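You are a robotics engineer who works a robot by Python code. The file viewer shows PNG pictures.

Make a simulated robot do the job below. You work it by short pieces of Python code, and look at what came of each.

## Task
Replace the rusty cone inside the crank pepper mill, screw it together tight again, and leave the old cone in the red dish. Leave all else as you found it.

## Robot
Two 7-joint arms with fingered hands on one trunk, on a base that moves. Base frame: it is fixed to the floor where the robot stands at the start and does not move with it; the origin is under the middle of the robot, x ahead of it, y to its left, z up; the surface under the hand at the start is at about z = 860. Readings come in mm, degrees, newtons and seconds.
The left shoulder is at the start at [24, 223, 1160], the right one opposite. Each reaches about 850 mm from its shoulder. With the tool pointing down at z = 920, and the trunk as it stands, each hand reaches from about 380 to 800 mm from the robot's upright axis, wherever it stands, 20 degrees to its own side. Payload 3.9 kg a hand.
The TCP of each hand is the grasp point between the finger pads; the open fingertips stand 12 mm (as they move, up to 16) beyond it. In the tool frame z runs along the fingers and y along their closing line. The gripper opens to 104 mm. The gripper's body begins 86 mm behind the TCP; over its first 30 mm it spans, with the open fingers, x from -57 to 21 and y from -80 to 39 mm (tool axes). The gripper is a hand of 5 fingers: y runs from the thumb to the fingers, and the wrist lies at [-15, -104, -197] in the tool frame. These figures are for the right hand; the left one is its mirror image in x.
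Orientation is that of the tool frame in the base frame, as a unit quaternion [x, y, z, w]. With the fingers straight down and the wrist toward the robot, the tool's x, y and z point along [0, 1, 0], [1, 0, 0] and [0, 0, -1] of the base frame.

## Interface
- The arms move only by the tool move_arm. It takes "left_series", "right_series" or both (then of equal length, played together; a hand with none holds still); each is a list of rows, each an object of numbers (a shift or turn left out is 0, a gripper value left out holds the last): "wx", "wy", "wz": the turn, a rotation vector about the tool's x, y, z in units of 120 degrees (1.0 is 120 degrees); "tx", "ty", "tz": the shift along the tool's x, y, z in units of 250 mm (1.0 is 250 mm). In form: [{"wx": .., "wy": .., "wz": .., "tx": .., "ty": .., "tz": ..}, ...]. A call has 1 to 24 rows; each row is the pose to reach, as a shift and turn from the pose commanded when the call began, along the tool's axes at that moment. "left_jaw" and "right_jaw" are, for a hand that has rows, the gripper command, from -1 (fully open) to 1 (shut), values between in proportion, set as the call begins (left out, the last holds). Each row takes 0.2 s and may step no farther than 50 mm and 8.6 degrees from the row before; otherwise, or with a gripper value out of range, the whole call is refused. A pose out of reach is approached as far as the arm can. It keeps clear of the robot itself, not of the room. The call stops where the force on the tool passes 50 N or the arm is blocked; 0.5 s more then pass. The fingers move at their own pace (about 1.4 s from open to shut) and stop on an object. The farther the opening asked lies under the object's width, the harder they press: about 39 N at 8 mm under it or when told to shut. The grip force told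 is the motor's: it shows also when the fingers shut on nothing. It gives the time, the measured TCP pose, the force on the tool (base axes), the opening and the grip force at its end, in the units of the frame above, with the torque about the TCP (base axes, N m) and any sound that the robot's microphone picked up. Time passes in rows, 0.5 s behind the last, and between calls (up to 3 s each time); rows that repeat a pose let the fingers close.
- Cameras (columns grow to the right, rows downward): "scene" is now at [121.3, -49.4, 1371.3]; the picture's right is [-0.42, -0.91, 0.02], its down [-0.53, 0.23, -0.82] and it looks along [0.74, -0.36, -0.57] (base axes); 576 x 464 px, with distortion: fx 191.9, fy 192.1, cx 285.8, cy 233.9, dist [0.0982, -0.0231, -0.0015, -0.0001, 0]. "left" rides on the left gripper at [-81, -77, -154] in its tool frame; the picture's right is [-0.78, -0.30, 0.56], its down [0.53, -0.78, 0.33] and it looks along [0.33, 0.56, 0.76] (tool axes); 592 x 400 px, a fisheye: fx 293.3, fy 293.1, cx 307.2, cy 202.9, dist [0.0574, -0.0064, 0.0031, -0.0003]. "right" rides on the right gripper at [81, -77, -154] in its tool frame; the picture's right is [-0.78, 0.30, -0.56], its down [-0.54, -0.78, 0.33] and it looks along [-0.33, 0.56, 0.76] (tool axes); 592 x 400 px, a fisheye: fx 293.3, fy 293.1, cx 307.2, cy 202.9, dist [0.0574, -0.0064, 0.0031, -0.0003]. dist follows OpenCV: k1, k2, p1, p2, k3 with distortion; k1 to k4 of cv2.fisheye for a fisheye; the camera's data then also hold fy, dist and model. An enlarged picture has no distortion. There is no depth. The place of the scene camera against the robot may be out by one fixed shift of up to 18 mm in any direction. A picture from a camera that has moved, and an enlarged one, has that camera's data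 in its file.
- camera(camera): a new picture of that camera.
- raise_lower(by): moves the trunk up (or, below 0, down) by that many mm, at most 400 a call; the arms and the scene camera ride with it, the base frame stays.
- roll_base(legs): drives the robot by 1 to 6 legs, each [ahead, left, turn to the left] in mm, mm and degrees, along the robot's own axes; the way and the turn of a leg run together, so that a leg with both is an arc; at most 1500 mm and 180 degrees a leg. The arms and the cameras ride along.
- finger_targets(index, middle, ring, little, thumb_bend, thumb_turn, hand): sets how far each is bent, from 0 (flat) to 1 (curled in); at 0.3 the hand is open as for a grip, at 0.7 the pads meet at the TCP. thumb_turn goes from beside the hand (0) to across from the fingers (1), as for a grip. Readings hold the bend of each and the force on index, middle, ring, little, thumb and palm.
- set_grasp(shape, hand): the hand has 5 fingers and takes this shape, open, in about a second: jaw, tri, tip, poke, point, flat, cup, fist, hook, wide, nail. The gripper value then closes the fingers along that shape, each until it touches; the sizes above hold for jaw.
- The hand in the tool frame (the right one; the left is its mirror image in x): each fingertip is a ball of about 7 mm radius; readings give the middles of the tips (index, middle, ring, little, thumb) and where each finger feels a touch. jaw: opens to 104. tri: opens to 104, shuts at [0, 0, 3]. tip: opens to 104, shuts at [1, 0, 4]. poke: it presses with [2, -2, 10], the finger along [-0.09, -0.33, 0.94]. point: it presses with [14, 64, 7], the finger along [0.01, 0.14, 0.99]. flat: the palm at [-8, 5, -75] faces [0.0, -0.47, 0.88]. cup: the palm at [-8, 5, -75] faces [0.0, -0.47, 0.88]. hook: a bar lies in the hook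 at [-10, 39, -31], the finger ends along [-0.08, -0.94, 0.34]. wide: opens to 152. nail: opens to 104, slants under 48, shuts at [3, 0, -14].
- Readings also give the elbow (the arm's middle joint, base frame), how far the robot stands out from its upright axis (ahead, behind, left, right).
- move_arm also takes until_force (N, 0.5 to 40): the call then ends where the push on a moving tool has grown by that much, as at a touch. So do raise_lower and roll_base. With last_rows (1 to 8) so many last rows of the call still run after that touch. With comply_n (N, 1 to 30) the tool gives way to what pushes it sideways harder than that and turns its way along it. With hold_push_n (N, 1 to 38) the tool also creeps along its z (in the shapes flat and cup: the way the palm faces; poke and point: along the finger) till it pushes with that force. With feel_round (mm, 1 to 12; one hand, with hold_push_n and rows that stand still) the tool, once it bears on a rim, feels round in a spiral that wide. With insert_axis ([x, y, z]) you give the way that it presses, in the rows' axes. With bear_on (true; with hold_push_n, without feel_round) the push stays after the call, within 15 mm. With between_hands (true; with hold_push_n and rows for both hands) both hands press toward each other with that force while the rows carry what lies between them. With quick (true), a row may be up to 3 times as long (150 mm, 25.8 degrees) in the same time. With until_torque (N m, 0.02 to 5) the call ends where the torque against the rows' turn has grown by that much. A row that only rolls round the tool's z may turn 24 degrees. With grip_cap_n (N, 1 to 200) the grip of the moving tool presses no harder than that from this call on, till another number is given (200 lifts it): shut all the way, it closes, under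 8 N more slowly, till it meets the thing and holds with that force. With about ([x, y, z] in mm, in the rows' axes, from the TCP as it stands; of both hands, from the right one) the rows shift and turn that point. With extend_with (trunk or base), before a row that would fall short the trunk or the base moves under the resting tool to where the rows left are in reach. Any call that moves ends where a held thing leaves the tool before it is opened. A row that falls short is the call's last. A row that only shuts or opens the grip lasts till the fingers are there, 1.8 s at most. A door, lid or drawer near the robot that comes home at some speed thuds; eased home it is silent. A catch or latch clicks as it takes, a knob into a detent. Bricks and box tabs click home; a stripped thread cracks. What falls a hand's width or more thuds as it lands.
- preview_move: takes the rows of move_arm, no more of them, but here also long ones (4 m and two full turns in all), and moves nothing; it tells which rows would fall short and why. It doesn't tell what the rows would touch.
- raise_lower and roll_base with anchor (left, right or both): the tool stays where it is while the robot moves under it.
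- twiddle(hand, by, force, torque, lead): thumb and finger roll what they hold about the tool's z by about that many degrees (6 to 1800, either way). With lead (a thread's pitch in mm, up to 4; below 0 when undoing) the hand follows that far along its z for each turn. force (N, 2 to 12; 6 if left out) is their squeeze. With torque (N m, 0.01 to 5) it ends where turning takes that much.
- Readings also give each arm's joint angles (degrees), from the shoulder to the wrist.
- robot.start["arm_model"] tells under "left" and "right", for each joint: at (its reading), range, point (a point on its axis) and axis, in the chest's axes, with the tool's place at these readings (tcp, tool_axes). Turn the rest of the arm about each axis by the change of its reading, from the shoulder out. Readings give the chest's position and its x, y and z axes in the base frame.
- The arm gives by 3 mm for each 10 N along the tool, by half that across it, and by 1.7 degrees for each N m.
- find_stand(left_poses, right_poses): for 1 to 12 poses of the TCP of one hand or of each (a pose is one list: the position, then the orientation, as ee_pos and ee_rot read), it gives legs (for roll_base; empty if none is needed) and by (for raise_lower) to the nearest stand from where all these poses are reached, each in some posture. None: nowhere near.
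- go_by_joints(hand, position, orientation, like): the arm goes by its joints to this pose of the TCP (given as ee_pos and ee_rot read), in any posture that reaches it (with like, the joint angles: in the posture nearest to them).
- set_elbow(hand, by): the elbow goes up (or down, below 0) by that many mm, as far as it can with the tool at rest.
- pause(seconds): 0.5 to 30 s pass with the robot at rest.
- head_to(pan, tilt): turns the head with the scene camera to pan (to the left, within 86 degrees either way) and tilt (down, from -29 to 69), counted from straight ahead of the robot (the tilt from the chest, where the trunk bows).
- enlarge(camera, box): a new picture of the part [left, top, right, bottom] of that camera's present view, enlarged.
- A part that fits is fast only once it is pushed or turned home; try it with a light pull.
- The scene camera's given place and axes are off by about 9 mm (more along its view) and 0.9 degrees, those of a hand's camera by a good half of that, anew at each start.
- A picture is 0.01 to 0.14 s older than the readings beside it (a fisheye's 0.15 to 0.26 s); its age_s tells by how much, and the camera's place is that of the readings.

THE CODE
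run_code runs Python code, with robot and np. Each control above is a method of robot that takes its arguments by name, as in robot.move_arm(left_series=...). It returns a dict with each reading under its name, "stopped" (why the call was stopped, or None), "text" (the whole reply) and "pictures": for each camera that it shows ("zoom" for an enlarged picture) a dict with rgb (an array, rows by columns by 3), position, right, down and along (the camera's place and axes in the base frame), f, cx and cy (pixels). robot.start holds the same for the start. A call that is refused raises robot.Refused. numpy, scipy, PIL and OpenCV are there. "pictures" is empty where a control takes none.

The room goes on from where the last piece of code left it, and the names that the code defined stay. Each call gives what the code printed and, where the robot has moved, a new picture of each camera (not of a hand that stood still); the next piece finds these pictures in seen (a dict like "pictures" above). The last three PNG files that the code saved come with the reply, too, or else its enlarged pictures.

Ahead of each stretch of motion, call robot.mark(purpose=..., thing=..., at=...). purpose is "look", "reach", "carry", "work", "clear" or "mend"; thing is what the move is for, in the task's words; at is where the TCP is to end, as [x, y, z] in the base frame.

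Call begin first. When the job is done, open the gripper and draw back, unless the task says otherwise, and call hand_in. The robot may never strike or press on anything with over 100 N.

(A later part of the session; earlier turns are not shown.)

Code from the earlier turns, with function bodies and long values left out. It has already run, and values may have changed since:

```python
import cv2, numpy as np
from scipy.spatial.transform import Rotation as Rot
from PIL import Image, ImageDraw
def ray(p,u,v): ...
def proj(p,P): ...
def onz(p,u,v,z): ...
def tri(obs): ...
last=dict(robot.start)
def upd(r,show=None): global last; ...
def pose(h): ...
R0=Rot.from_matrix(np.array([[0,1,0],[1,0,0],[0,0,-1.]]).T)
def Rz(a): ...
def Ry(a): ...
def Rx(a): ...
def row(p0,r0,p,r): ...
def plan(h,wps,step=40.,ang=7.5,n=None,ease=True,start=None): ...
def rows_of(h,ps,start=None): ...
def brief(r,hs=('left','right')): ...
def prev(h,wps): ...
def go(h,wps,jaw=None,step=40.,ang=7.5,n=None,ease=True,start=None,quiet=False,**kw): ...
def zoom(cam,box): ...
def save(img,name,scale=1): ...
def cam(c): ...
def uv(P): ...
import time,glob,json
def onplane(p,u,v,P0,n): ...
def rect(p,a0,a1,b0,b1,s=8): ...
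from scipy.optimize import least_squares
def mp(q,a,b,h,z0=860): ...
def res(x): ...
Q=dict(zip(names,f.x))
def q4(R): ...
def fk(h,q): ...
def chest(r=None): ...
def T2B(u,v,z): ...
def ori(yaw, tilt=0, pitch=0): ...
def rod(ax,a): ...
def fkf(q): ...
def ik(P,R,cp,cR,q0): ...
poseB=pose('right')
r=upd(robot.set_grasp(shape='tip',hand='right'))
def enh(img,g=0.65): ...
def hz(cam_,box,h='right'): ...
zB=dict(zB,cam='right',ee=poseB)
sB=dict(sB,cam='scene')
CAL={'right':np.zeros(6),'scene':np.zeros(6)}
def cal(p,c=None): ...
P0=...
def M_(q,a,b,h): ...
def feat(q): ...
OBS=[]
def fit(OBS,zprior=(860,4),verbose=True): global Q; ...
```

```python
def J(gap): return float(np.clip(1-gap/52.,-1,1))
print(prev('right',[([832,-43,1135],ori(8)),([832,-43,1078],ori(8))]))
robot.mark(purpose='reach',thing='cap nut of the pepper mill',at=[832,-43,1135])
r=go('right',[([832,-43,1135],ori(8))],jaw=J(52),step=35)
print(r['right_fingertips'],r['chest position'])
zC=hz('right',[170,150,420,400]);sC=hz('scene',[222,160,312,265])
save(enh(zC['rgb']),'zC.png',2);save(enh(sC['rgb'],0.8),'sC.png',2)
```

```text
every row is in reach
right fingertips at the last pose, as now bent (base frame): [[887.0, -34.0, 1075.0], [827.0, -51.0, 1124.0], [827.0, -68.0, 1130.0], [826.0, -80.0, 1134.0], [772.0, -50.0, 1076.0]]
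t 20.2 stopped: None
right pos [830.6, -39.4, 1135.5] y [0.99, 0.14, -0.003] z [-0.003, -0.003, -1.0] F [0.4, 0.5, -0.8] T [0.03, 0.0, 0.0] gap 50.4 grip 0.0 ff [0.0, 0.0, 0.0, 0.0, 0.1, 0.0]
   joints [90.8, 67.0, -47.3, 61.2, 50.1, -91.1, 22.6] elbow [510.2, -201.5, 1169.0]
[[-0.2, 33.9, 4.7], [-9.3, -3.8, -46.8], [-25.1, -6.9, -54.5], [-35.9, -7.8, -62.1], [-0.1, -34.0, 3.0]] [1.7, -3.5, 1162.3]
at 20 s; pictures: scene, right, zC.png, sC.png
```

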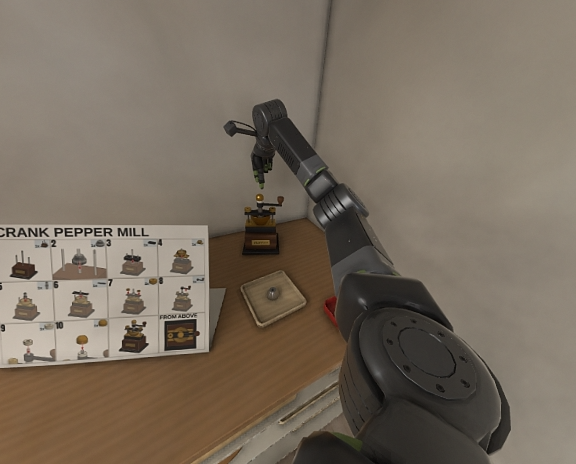

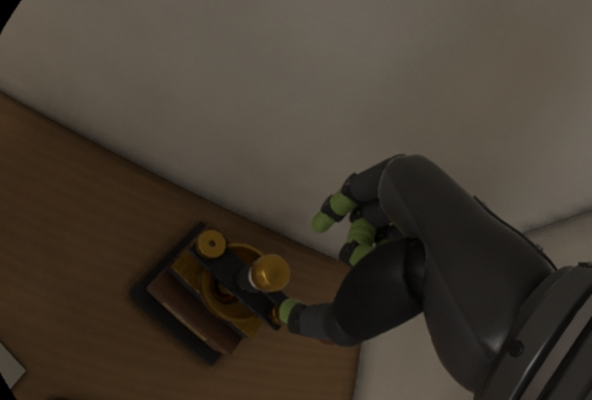

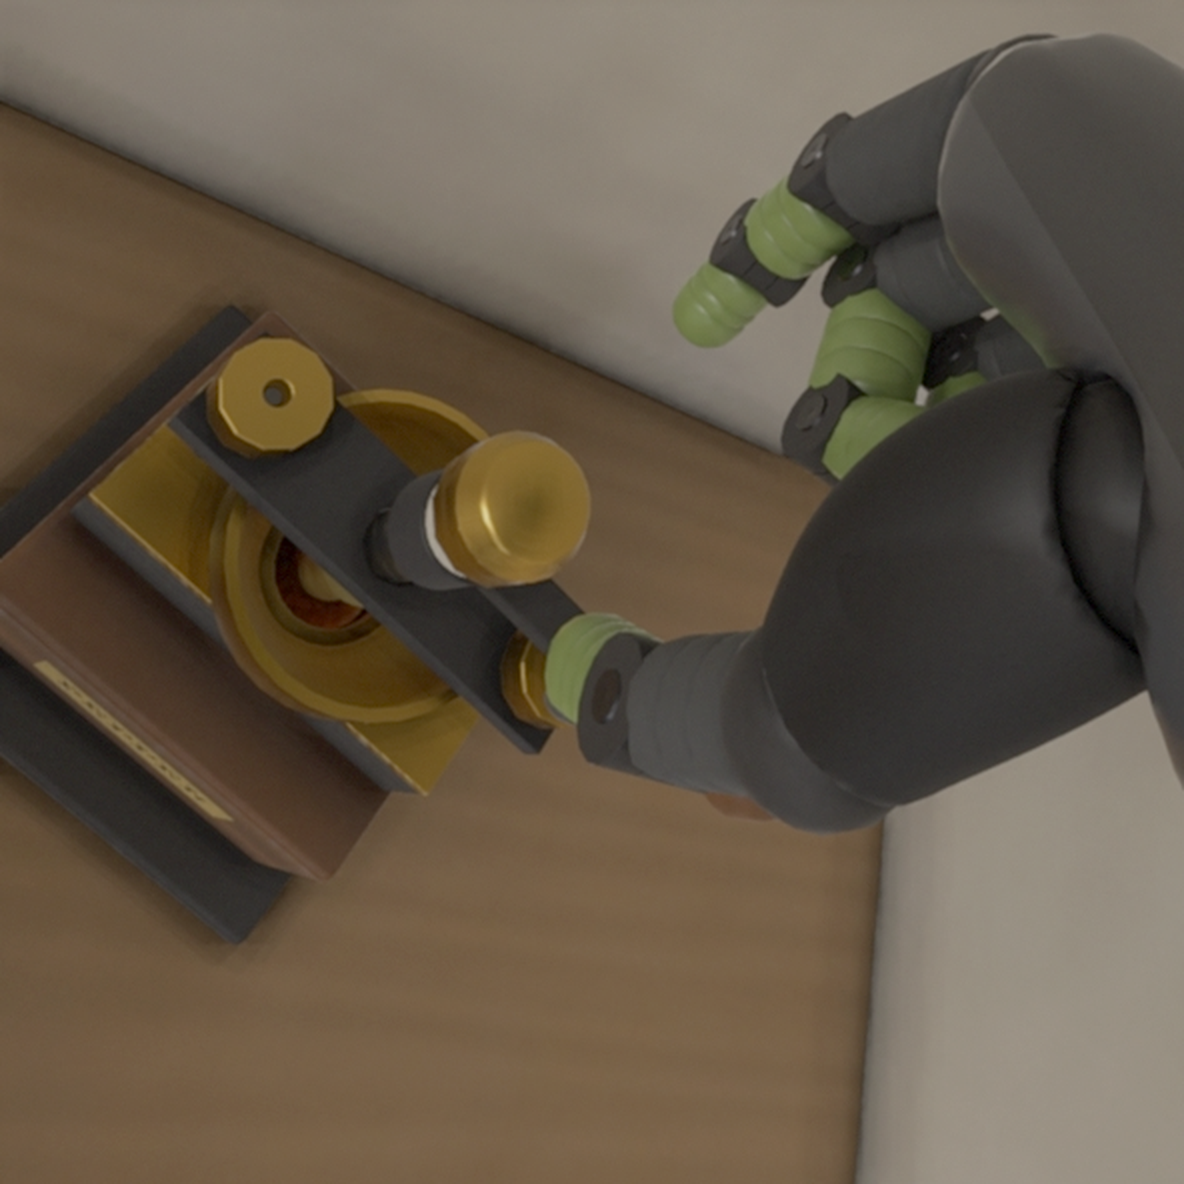

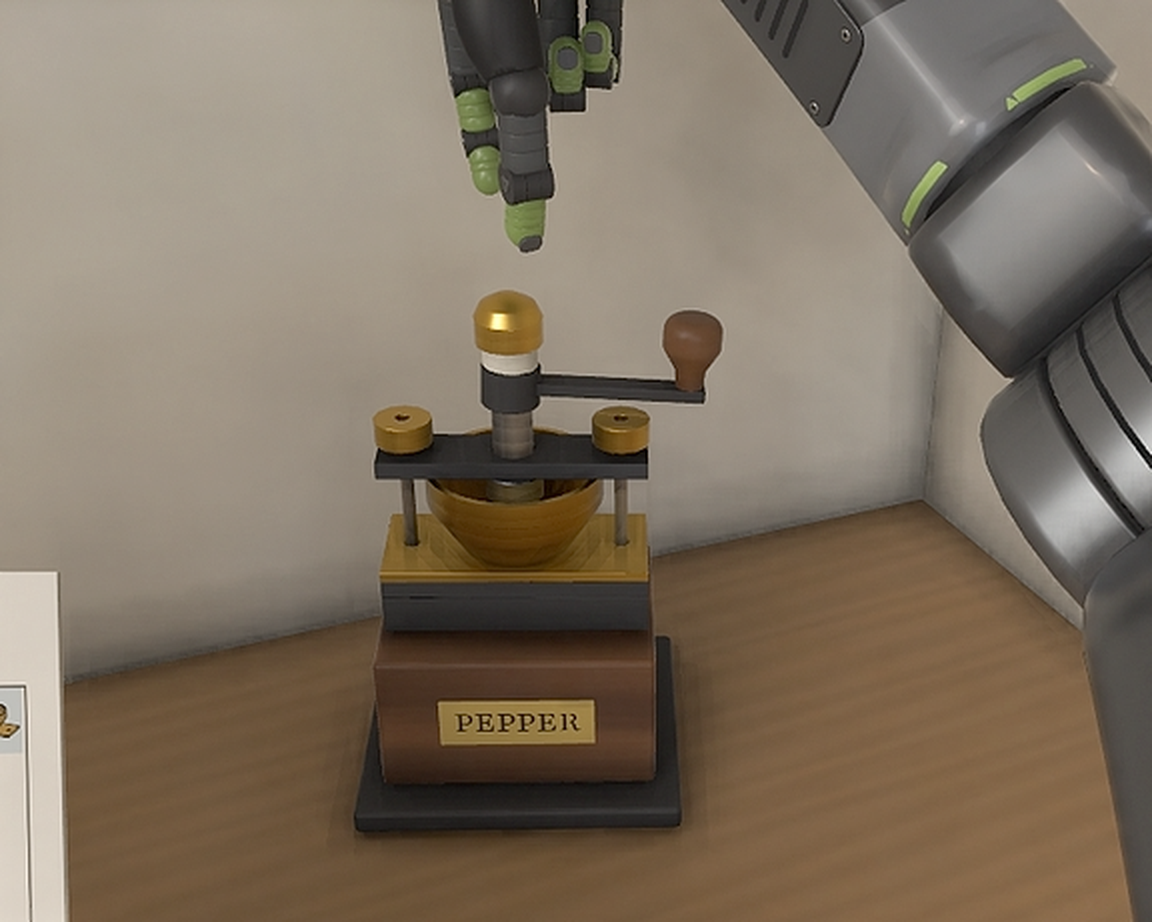

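```python
r=robot.camera(camera='right');print(r['text']);print(r.keys())
pr=r['pictures']['right'];p,R=pose('right')
print('cam in tool',R.inv().apply(np.array(pr['position'])-p),R.inv().apply(np.array(zC['position'])-p))
p_,R_=poseB;print(R_.inv().apply(np.array(zB['position'])-p_))
OBS.append((zC,2,dict(p1BL=(233,304),p1FR=(237,940),b1BL=(271,311),b1FR=(326,879),h1FL=(89,494),h1FR=(426,794),r0FL=(72,513),r0FR=(390,791),g0FL=(167,424),g1FL=(178,417),g1FR=(539,752),g0FR=(527,752),nL=(277,392),l0L=(34,665),l1L=(46,661),l1R=(234,819),l0R=(217,818))))
f=fit(OBS)
def draw(p,pts=(),circles=(),name='o.png',s=2,g=0.65,lines=(),c=None):
    q=cal(p,c);im=Image.fromarray(enh(p['rgb'],g));im=im.resize((im.width*s,im.height*s),Image.LANCZOS);d=ImageDraw.Draw(im)
    tr=lambda P:(proj(q,P)+0.5)*s-0.5
    for P in pts:
        u,v=tr(P)[0];d.line([u-5,v,u+5,v],fill=(0,255,255));d.line([u,v-5,u,v+5],fill=(0,255,255))
    for C in circles:
        t=np.linspace(0,2*np.pi,60);P=np.c_[np.cos(t),np.sin(t),0*t]*C[1]
        if len(C)>2: P=C[2].apply(P)
        for u,v in tr(P+np.array(C[0])): d.ellipse([u-0.8,v-0.8,u+0.8,v+0.8],fill=(255,0,255))
    for L in lines: d.line([tuple(x) for x in tr(L)],fill=(0,255,0))
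    im.save(name)
def tips(r=None):
    r=r or last;p,R=np.array(r['right_ee_pos']),Rot.from_quat(r['right_ee_rot']);return R.apply(np.array(r['right_fingertips']))+p
def sph(p,C,rad):
    d=np.array(C)-cal(p)['position'];d/=np.linalg.norm(d);return (C,rad,Rot.align_vectors([d],[[0,0,1]])[0])
T=tips()
cs=[(M_(Q,0,0,210),15),(M_(Q,0,0,221),15),(M_(Q,0,0,200),13),(M_(Q,0,0,183),13),(M_(Q,0,0,151),40.5),(M_(Q,0,Q['s'],Q['hn']),13)]
draw(zC,list(feat(Q).values()),cs+[sph(zC,T[0],7),sph(zC,T[4],7)],'o1.png')
draw(sC,list(feat(Q).values()),cs+[sph(sC,T[0],7),sph(sC,T[4],7)],'o2.png',g=0.8)
```

```text
taken
dict_keys(['stopped', 'text', 'taken', 'pictures'])
cam in tool [  80.8  -78.3 -154.5] [  80.8  -78.3 -154.5]
[  81.1  -77.  -154.2]
{'x': (830.2, 3.4), 'y': (-43.5, 3.1), 'yaw': (-6.9, 0.3), 'z0': (862.2, 3.1), 'P': (73.8, 0.6), 'hp': (9.8, 1.4), 'Ba': (54.5, 0.5), 'Bb': (62.0, 0.6), 'hb': (78.8, 1.3), 'Ra': (27.3, 0.3), 'Rb': (59.7, 0.4), 'hr': (104.6, 1.4), 'hpl': (109.0, 1.3), 's': (48.0, 0.3), 'Ga': (14.2, 0.4), 'Gb': (59.6, 0.4), 'hg0': (149.9, 1.5), 'hg1': (157.1, 1.6), 'hn': (172.8, 1.6), 'lw': (35.1, 0.3), 'l0': (34.3, 1.3), 'l1': (58.2, 1.3)}
{'right': [0.5, 0.7, 0.1, 0.41, -0.0, 0.16], 'scene': [-2.28, 4.43, 10.03, 0.19, 0.01, 0.45]}
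right rms 0.47 [] [0.1, 0.11, -0.16, -0.05, 0.0, 0.0]
scene rms 0.39 [] [-0.01, 0.02, 0.03, 0.01, 0.0, 0.02]
right rms 0.74 ['r0FR'] [-0.09, -0.09, 0.16, 0.1, -0.0, 0.02]
at 20 s; pictures: o1.png, o2.png
```

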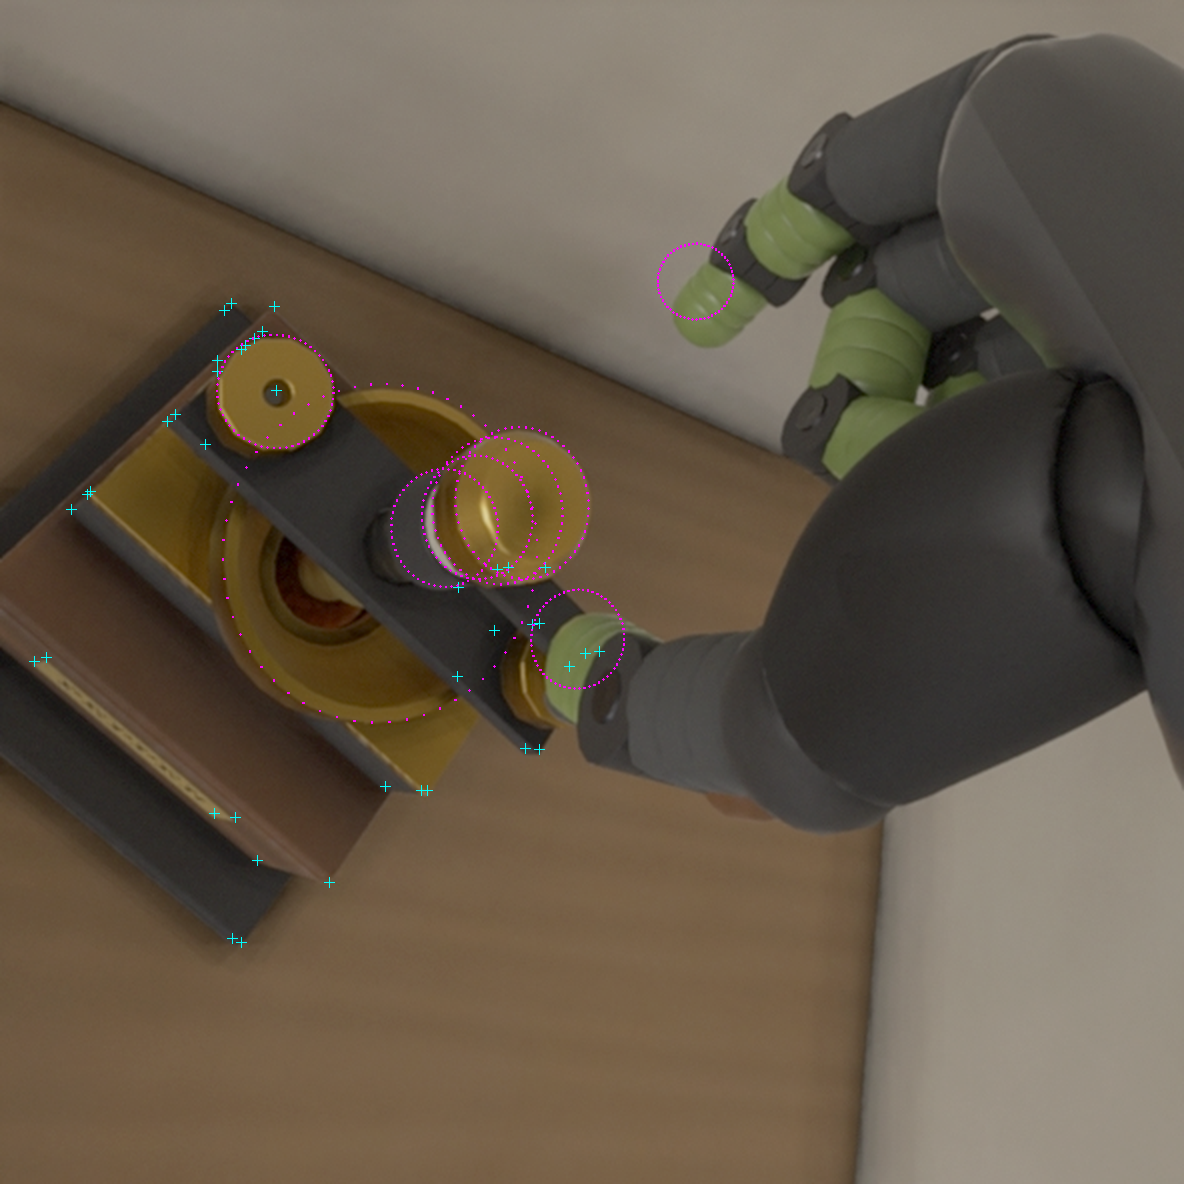

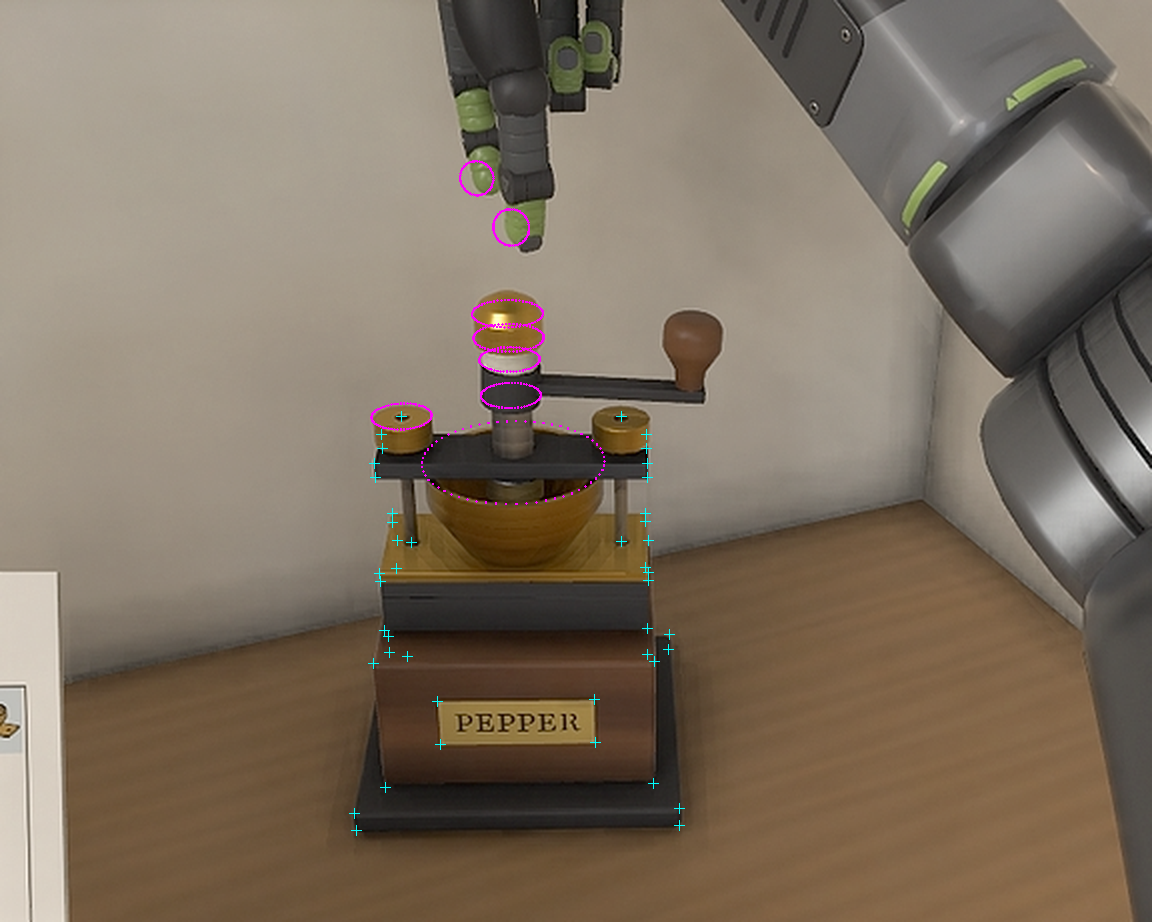

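```python
# camera-to-tool constants, so that a picture gives the settled pose
p_,R_=poseB
CT=R_.inv().apply(np.array(zB['position'])-p_);CM=R_.inv().apply(np.array([zB['right'],zB['down'],zB['along']]));print(CT,np.round(CM,4).tolist())
S0=robot.start['pictures']['right'];p0=np.array(robot.start['right_ee_pos']);r0=Rot.from_quat(robot.start['right_ee_rot'])
CT0=r0.inv().apply(np.array(S0['position'])-p0);CM0=r0.inv().apply(np.array([S0['right'],S0['down'],S0['along']]));print(CT0,np.round(CM0,4).tolist())
CT=(CT+CT0)/2;CM=(CM+CM0)/2
def eeof(p):
    R=Rot.align_vectors(np.array([p['right'],p['down'],p['along']]),CM)[0];return np.array(p['position'])-R.apply(CT),R
def settle():
    p=cam('right');P,R=eeof(p);last['right_ee_pos']=list(P);last['right_ee_rot']=list(R.as_quat());return P,R
print(settle()[0],np.round(pose('right')[1].as_matrix(),4).tolist())
t1=hz('right',[295,185,365,255]);t2=hz('right',[255,280,325,350]);t3=hz('scene',[240,160,284,204])
T=tips()
draw(t1,[],[sph(t1,T[0],7)],'o1.png');draw(t2,[],[sph(t2,T[4],7)],'o2.png');draw(t3,[],[sph(t3,T[0],7),sph(t3,T[4],7),sph(t3,T[2],7),sph(t3,T[3],7)],'o3.png',g=0.8)
```

```text
[  81.1  -77.  -154.2] [[-0.7753, 0.2975, -0.5572], [-0.5358, -0.7769, 0.3308], [-0.3344, 0.5549, 0.7617]]
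[  82.6  -78.1 -153.2] [[-0.7742, 0.2967, -0.5592], [-0.5368, -0.7758, 0.3316], [-0.3355, 0.5569, 0.7599]]
[ 829.7  -40.4 1136. ] [[-0.1376, 0.9905, -0.0037], [0.9905, 0.1376, -0.0007], [-0.0002, -0.0037, -1.0]]
at 20 s; pictures: o1.png, o2.png, o3.png
```

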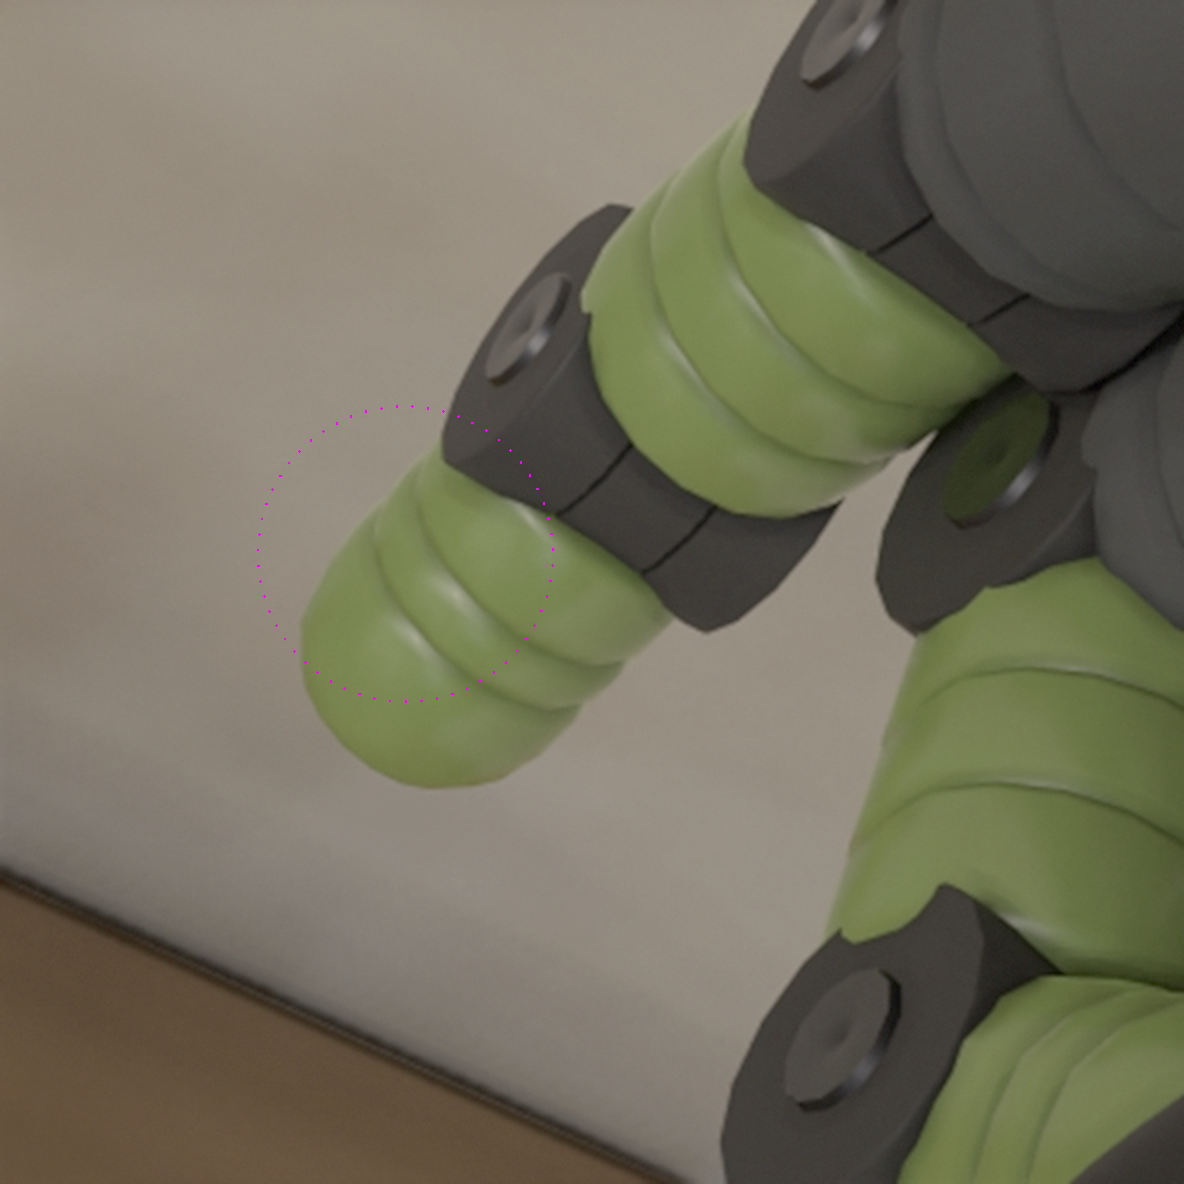

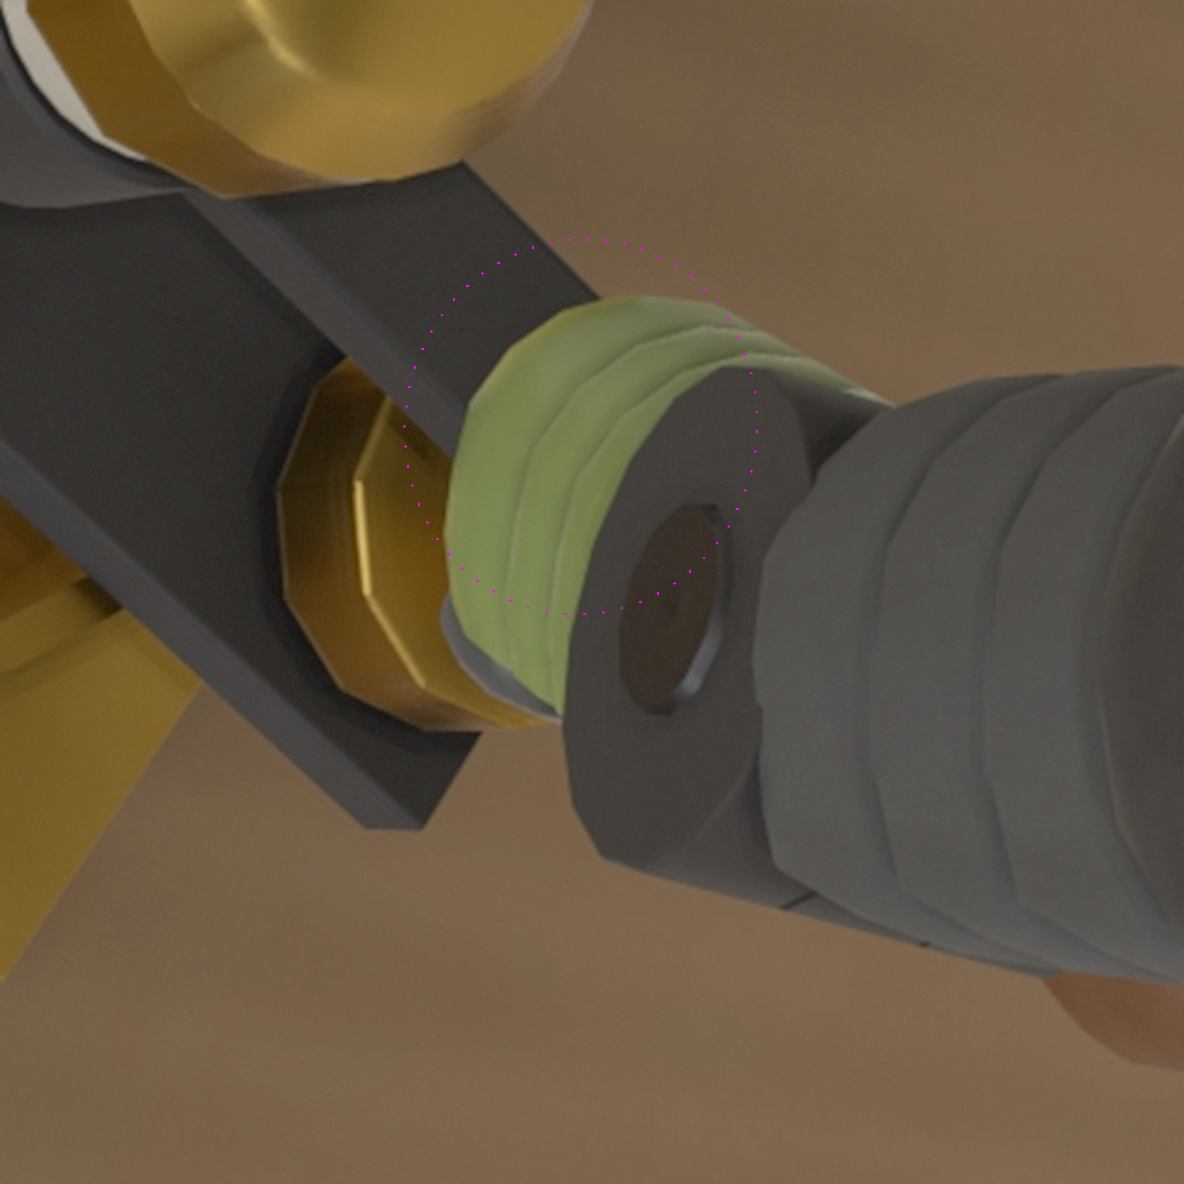

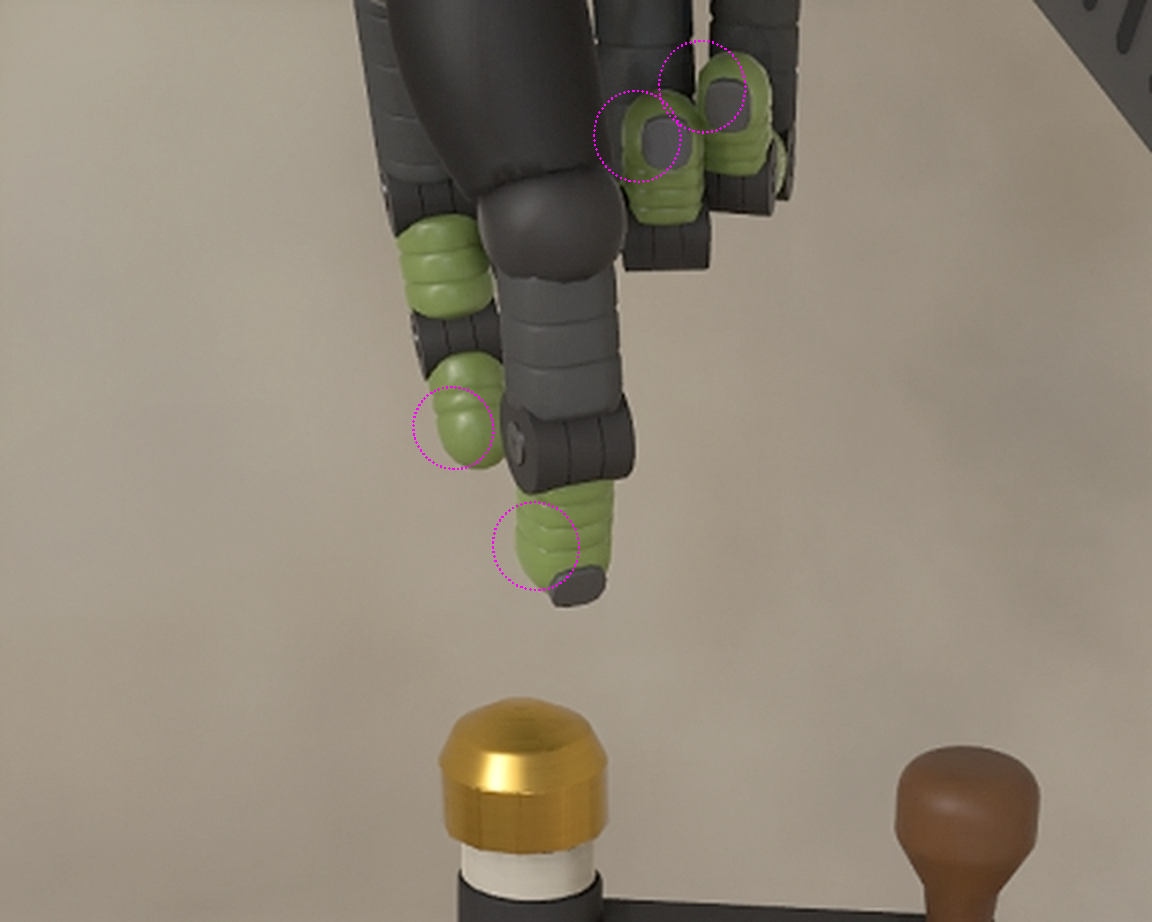

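```python
CT=np.array([81.3,-77.3,-154.]);CM=R0.inv().apply(np.array([S0['right'],S0['down'],S0['along']]))
Pn,Rn=settle();print(Pn,np.round(Rn.as_matrix(),4).tolist())
T=tips()
PB,RB=eeof(zB)
TIPOBS=[(t1,2,T[0],(440,648),0.6),(t2,2,T[4],(635,490),0.8),(t3,2,T[0],(478,429),0.8),(t3,2,T[4],(564,549),0.8),(t3,2,T[2],(661,130),1.5),(t3,2,T[3],(733,88),1.5),(zB,2,PB+RB.apply([5.6,57.8,2.7]),(1174,798),1.0),(sB,2,PB+RB.apply([-0.4,-58.8,2.0]),(899,205),1.2),(sB,2,PB+RB.apply([5.6,57.8,2.7]),(785,41),1.2)]
EXTRA=[]
def fit(OBS,zprior=(860,4),verbose=True):
    global Q
    keys=list(P0);n=len(keys)
    def res(x):
        q=dict(zip(keys,x[:n]));F=feat(q);C={'right':x[n:n+6],'scene':x[n+6:n+12]};out=[]
        for i,(p,s,ob) in enumerate(OBS):
            c=C[p['cam']]+x[n+12+6*i:n+18+6*i]
            w=np.array([0.35 if k[0] in 'pb' else 1 for k in ob])[:,None]
            out.append((w*(proj(cal(p,c),[F[k] for k in ob])-((np.array(list(ob.values()))+0.5)/s-0.5))/0.7).ravel())
        for p,s,P,uvp,sd in TIPOBS:
            out.append((proj(cal(p,C[p['cam']]),P)[0]-((np.array(uvp)+0.5)/s-0.5))*np.linalg.norm(P-p['position'])/p['f']/sd)
        pr=[x[n:n+3]/3.5,x[n+3:n+6]/0.4,x[n+6:n+9]/8,x[n+9:n+12]/0.6,[(q['z0']-zprior[0])/zprior[1]],[(x[i]-P0[k])/50 for i,k in enumerate(keys)]]
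        for i in range(len(OBS)): pr+= [x[n+12+6*i:n+15+6*i]/0.5,x[n+15+6*i:n+18+6*i]/0.12]
        pr+=[[e(q) for e in EXTRA]]
        return np.concatenate(out+pr)
    x=np.r_[[Q[k] for k in keys],CAL['right'],CAL['scene'],np.zeros(6*len(OBS))]
    f=least_squares(res,x,loss='soft_l1',f_scale=2);Q=dict(zip(keys,map(float,f.x[:n])));CAL['right']=f.x[n:n+6];CAL['scene']=f.x[n+6:n+12]
    sd=np.sqrt(np.diag(np.linalg.inv(f.jac.T@f.jac)))
    if verbose:
        print({k:(round(v,1),round(float(s),1)) for (k,v),s in zip(Q.items(),sd)});print({k:np.round(v,2).tolist() for k,v in CAL.items()})
        j=0
        for i,(p,s,ob) in enumerate(OBS):
            e=f.fun[j:j+2*len(ob)].reshape(-1,2)*0.7;j+=2*len(ob);print(p['cam'],'rms',round(float(np.sqrt((e**2).mean())),2),[k for k,v in zip(ob,e) if np.abs(v).max()>1.6],np.round(f.x[n+12+6*i:n+18+6*i],2).tolist())
        print('tips',f.fun[j:j+2*len(TIPOBS)])
    return f
f=fit(OBS)
n_=np.array([np.cos(np.radians(Q['yaw'])),np.sin(np.radians(Q['yaw'])),0])
def hgt(p,u,v,r,s=2): 
    P=onplane(cal(p),(u+.5)/s-.5,(v+.5)/s-.5,M_(Q,-r,0,0),n_);return round(P[2],1),round(float((P-M_(Q,0,0,0))@np.cross([0,0,1],n_)),1)
print('cap bottom',hgt(t3,528,853,14),'shoulder',hgt(t3,525,793,14),'top',hgt(t3,521,709,0),'spacer bottom',hgt(t3,530,898,12),'capL',hgt(t3,440,762,0),'capR',hgt(t3,608,762,0),'spL',hgt(t3,462,865,0),'spR',hgt(t3,594,865,0),'hubL',hgt(t3,459,900,0),'hubR',hgt(t3,603,900,0))
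print('hub bottom',hgt(sB,490,259,13),'arm top',hgt(sB,540,220,6),'arm bot',hgt(sB,540,236,6),'sleeve',hgt(sB,466,280,0),hgt(sB,519,280,0),'nut',hgt(sB,311,266,0),hgt(sB,387,266,0),hgt(sB,350,311,12.5),'bowl',hgt(sB,379,356,0),hgt(sB,611,356,0),hgt(sB,495,378,38))
```

```text
[ 829.9  -39.9 1136. ] [[-0.1402, 0.9901, -0.0017], [0.9901, 0.1402, -0.0024], [-0.0021, -0.002, -1.0]]
{'x': (831.8, 1.4), 'y': (-38.9, 0.9), 'yaw': (-6.7, 0.2), 'z0': (863.1, 2.6), 'P': (73.9, 0.5), 'hp': (9.9, 1.4), 'Ba': (54.5, 0.4), 'Bb': (62.1, 0.5), 'hb': (78.9, 1.3), 'Ra': (27.3, 0.3), 'Rb': (59.7, 0.3), 'hr': (104.6, 1.3), 'hpl': (109.1, 1.3), 's': (48.0, 0.3), 'Ga': (14.2, 0.4), 'Gb': (59.6, 0.3), 'hg0': (150.0, 1.5), 'hg1': (157.2, 1.5), 'hn': (172.9, 1.5), 'lw': (35.1, 0.2), 'l0': (34.3, 1.3), 'l1': (58.3, 1.3)}
{'right': [-1.48, -3.05, -1.26, 0.55, -0.04, 0.05], 'scene': [-4.77, 4.02, 10.2, 0.2, -0.16, 0.35]}
right rms 0.47 [] [0.06, 0.23, -0.12, -0.09, -0.01, -0.01]
scene rms 0.39 [] [0.0, -0.08, 0.01, 0.08, 0.01, 0.03]
right rms 0.74 ['r0FR'] [-0.11, -0.16, 0.19, 0.1, -0.01, 0.01]
tips [ 0.1 -1.3 -0.5  0.9  0.1  0.1 -0.3 -0.2  0.3  1.  -0.5  0.   0.5  0.2  0.1  0.3  0.2 -0.5]
cap bottom (np.float64(1070.3), -1.2) shoulder (np.float64(1081.6), -1.1) top (np.float64(1091.4), -0.2) spacer bottom (np.float64(1060.8), -1.1) capL (np.float64(1081.4), 14.5) capR (np.float64(1081.6), -15.1) spL (np.float64(1061.8), 11.5) spR (np.float64(1061.9), -12.1) hubL (np.float64(1054.9), 12.4) hubR (np.float64(1055.0), -13.5)
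hub bottom (np.float64(1042.4), -0.3) arm top (np.float64(1053.3), -16.9) arm bot (np.float64(1047.5), -16.8) sleeve (np.float64(1028.3), 8.9) (np.float64(1028.3), -9.0) nut (np.float64(1033.4), 60.4) (np.float64(1033.5), 35.1) (np.float64(1022.9), 47.0) bowl (np.float64(999.2), 40.0) (np.float64(999.1), -39.9) (np.float64(1011.2), -1.8)
at 20 s; pictures: none, as the robot has not moved
```

```python
robot.mark(purpose='reach',thing='cap nut of the pepper mill',at=[831.8,-39.2,1080.5])
r=go('right',[([831.8,-39.2,1080.5],ori(8))],jaw=J(42),step=15)
print(r['right_fingertips']);print(settle()[0])
zD=hz('right',[230,200,380,350]);sD=hz('scene',[240,175,290,220])
T=tips();cs=[([Q['x'],Q['y'],1070.3],14.8),([Q['x'],Q['y'],1081.6],14.8)]
draw(zD,list(feat(Q).values()),cs+[sph(zD,T[0],7),sph(zD,T[4],7)],'o1.png')
draw(sD,list(feat(Q).values()),cs+[sph(sD,T[0],7),sph(sD,T[4],7)],'o2.png',g=0.8)
```

```text
t 21.5 stopped: None
right pos [831.8, -41.8, 1079.2] y [0.99, 0.14, -0.003] z [-0.003, -0.003, -1.0] F [-0.4, -0.1, 0.0] T [-0.06, -0.02, 0.0] gap 41.6 grip 0.1 ff [0.1, 0.0, 0.0, 0.1, 0.1, 0.1]
   joints [82.9, 71.6, -50.3, 66.0, 55.4, -83.5, 27.6] elbow [502.9, -229.4, 1152.3]
[[0.5, 28.2, 4.3], [-9.3, -3.8, -46.8], [-25.1, -6.9, -54.5], [-37.0, -6.9, -62.0], [0.3, -29.3, 2.5]]
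[ 831.4  -41.1 1079.2]
at 22 s; pictures: scene, right, o1.png, o2.png
```

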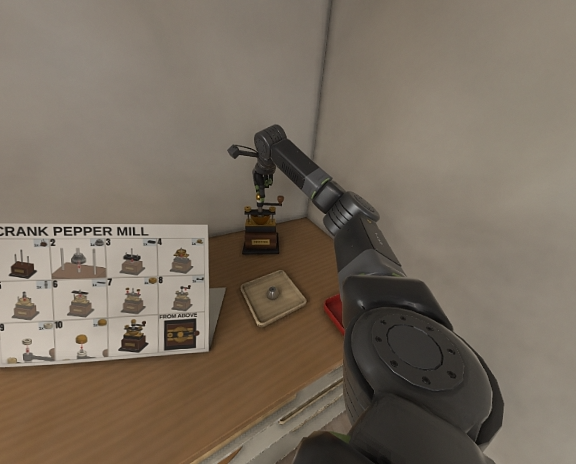

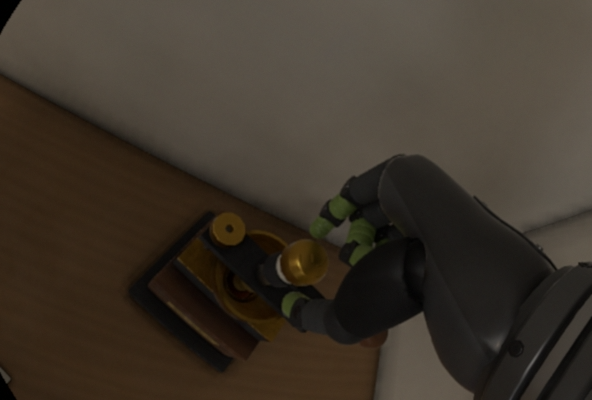

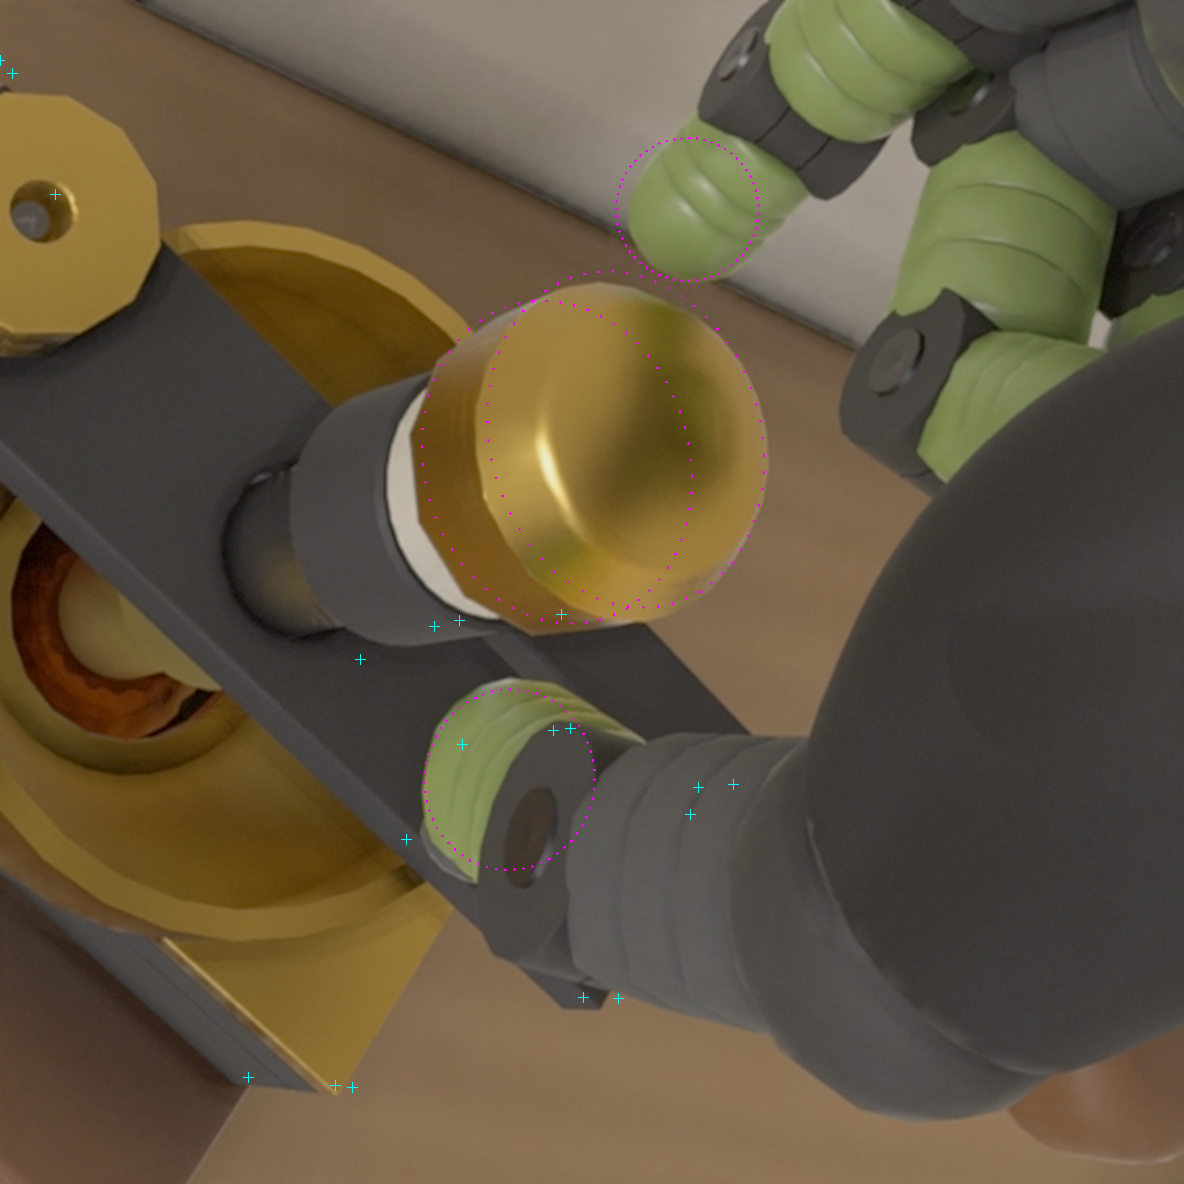

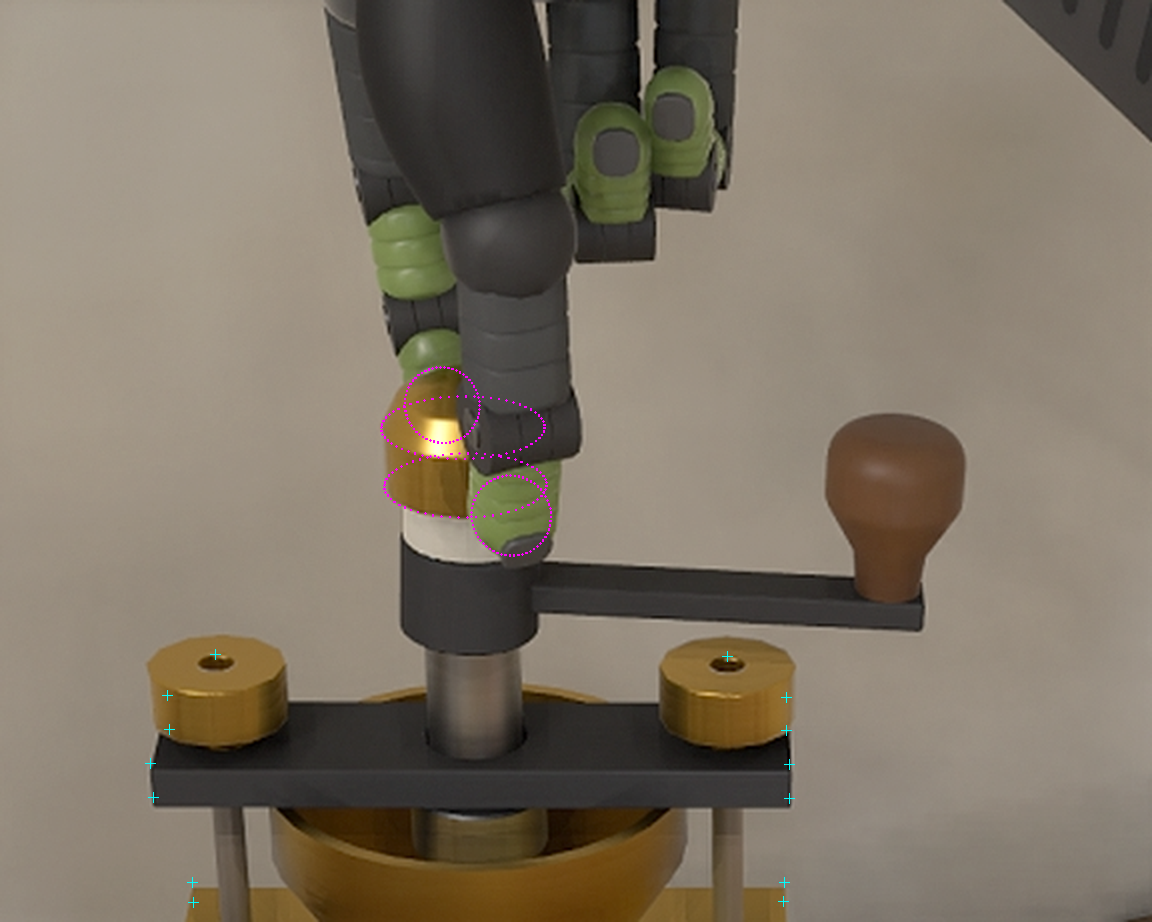

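```python
def circ(p,rings,s=2,r=None,free_z=False,verbose=True):
    """rings: [(z,[(u,v)..])] points on coaxial level circles; gives centre xy and radii"""
    q=cal(p)
    def res(x):
        out=[]
        for i,(z,L) in enumerate(rings):
            rr=x[2+i] if r is None else (r[i] if hasattr(r,'__len__') else r)
            for u,v in L:
                P=onz(q,(u+.5)/s-.5,(v+.5)/s-.5,z+(x[-1] if free_z else 0));out.append(np.hypot(P[0]-x[0],P[1]-x[1])-rr)
        return np.r_[out,1e-4*(x[2:]-x0[2:])]
    c=np.mean([onz(q,u/s,v/s,z) for z,L in rings for u,v in L],0)
    x0=np.r_[c[:2],[10.]*len(rings),0]
    f=least_squares(res,x0)
    if verbose:
        P,R=eeof(p) if p['cam']=='right' else pose('right')
        print('centre',f.x[:2],'r',f.x[2:-1],'dz',round(f.x[-1],1),'rms',round(float(np.sqrt((f.fun**2).mean())),2),'in tool',R.inv().apply(np.r_[f.x[:2],rings[0][0]]-P))
    return f.x
x=circ(zD,[(1081.6,[(478,410),(482,490),(523,572),(620,622),(766,460),(600,283),(720,345)]),(1070.3,[(411,435),(419,517),(465,592),(533,634),(436,365)])])
x=circ(zD,[(1081.6,[(478,410),(482,490),(523,572),(620,622),(766,460),(600,283),(720,345)]),(1070.3,[(411,435),(419,517),(465,592),(533,634),(436,365)])],r=14.8,free_z=True)
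print(onz(cal(zD),44/2,210/2,1036),M_(Q,0,48,172.9))
def cmdpose():
    t=robot.preview_move(right_series=[dict(tx=0.)])['text']
    import re
    A=np.array(json.loads(t[t.index('[['):t.rindex(']]')+2]));P,R=pose('right')
    return (A-R.apply(np.array(last['right_fingertips']))).mean(0)
print(cmdpose())
```

```text
centre [830.4 -38.9] r [15.3 15.2] dz 0.0 rms 0.22 in tool [ 2.4 -0.7 -2.4]
centre [828.3 -37.1] r [10. 10.] dz 3.9 rms 0.23 in tool [ 4.4 -2.6 -2.4]
[ 835.4    8.7 1036. ] [ 837.5    8.8 1036. ]
[ 831.5  -41.4 1079.3]
at 22 s; pictures: scene
```

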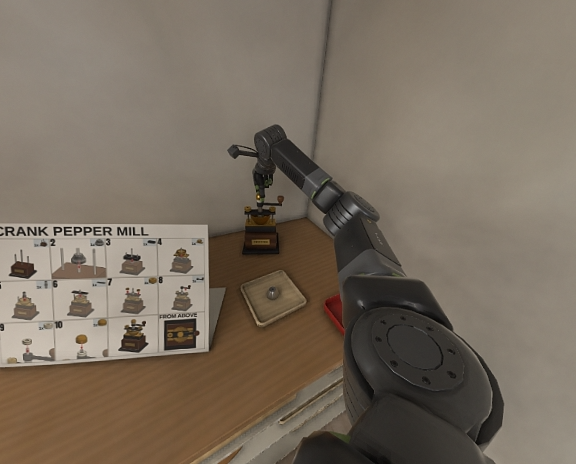

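```python
def _pt5(**k):
    t=robot.preview_move(right_series=[k])['text']
    return np.array(json.loads(t[t.index('[['):t.rindex(']]')+2]))
def cmdpose():
    A0=_pt5(tx=0.);ex=(_pt5(tx=2.)-_pt5(tx=-2.)).mean(0);ez=(_pt5(tz=2.)-_pt5(tz=-2.)).mean(0)
    R=Rot.align_vectors([ex/np.linalg.norm(ex),ez/np.linalg.norm(ez)],[[1,0,0],[0,0,1]])[0]
    A=np.mean([_pt5(tx=0.0007*i,ty=0.0011*i,tz=0.0009*i)-R.apply(250*i*np.array([.0007,.0011,.0009])) for i in (-2,-1,0,1,2)],0)
    return (A-R.apply(np.array(last['right_fingertips']))).mean(0),R
C=cmdpose();print(np.round(C[0],2).tolist(),np.round(C[1].as_matrix(),4).tolist())
def mv(wps,jaw=None,**kw):
    st=cmdpose();r=go('right',wps,jaw=jaw,start=st,**kw)
    P,R=settle();print('   settled',P,'elbow uv',uv(np.array(r['right_elbow'])),'tips',r['right_fingertips'][0],r['right_fingertips'][4])
    ex=[l for l in r['text'].split('\n') if not l.startswith(('left_','right_','time','trunk t','robot x','stands','chest','head'))]
    if ex: print('   ',ex)
    return r
def tell(r):
    upd(r);brief(r,('right',));P,R=settle();print('   settled',P,'tips',r['right_fingertips'][0],r['right_fingertips'][4])
    print('   ',[l for l in r['text'].split('\n') if not l.startswith(('left_','right_','time','trunk t','robot x','stands','chest','head'))])
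    return r
r=mv([([831,-39.1,1080.3],ori(8))],jaw=J(36))
robot.mark(purpose='work',thing='cap nut of the pepper mill',at=[831,-39.1,1082])
r=tell(robot.twiddle(hand='right',by=-360,force=10,lead=-1.5))
zE=hz('right',[230,200,380,350]);sE=hz('scene',[240,175,290,220])
T=tips();cs=[([830.6,-38.9,1070.3],15),([830.6,-38.9,1081.6],15)]
draw(zE,list(feat(Q).values()),cs+[sph(zE,T[0],7),sph(zE,T[4],7)],'o1.png')
draw(sE,list(feat(Q).values()),cs+[sph(sE,T[0],7),sph(sE,T[4],7)],'o2.png',g=0.8)
```

```text
[831.76, -41.26, 1079.56] [[-0.1386, 0.9903, 0.0018], [0.9903, 0.1386, 0.0011], [0.0009, 0.0019, -1.0]]
t 22.2 stopped: None
right pos [831.2, -40.2, 1079.5] y [0.99, 0.14, -0.003] z [-0.003, -0.003, -1.0] F [-0.1, 0.0, 0.1] T [-0.03, 0.0, 0.0] gap 33.1 grip 0.1 ff [0.0, 0.0, 0.0, 0.0, 0.1, 0.0]
   joints [82.9, 71.6, -50.3, 66.3, 55.3, -83.7, 27.9] elbow [502.9, -229.4, 1152.3]
   settled [ 832.1  -40.  1080. ] elbow uv [ 414. -366. 1152.] tips [-0.5, 22.2, 3.5] [-0.6, -21.9, 1.4]
    ["right joints allow a turn about the tool's z of: [80.0, -60.0]"]
t 85.5 stopped: None
right pos [832.2, -39.8, 1081.7] y [0.659, 0.752, -0.008] z [-0.013, 0.0, -1.0] F [0.8, -0.4, -0.3] T [0.03, -0.01, 0.01] gap 35.4 grip 0.0 ff [0.1, 0.0, 0.0, 0.0, 0.1, 0.0]
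   joints [79.3, 64.6, -27.6, 47.9, 65.7, -87.7, -26.5] elbow [509.4, -192.1, 1141.4]
   settled [ 832.3  -38.8 1081.3] tips [0.6, 25.7, 4.3] [0.2, -27.4, 2.6]
    ['fingers rolled: -340.0', 'strokes: 6']
at 86 s; pictures: scene, right, o1.png, o2.png
```

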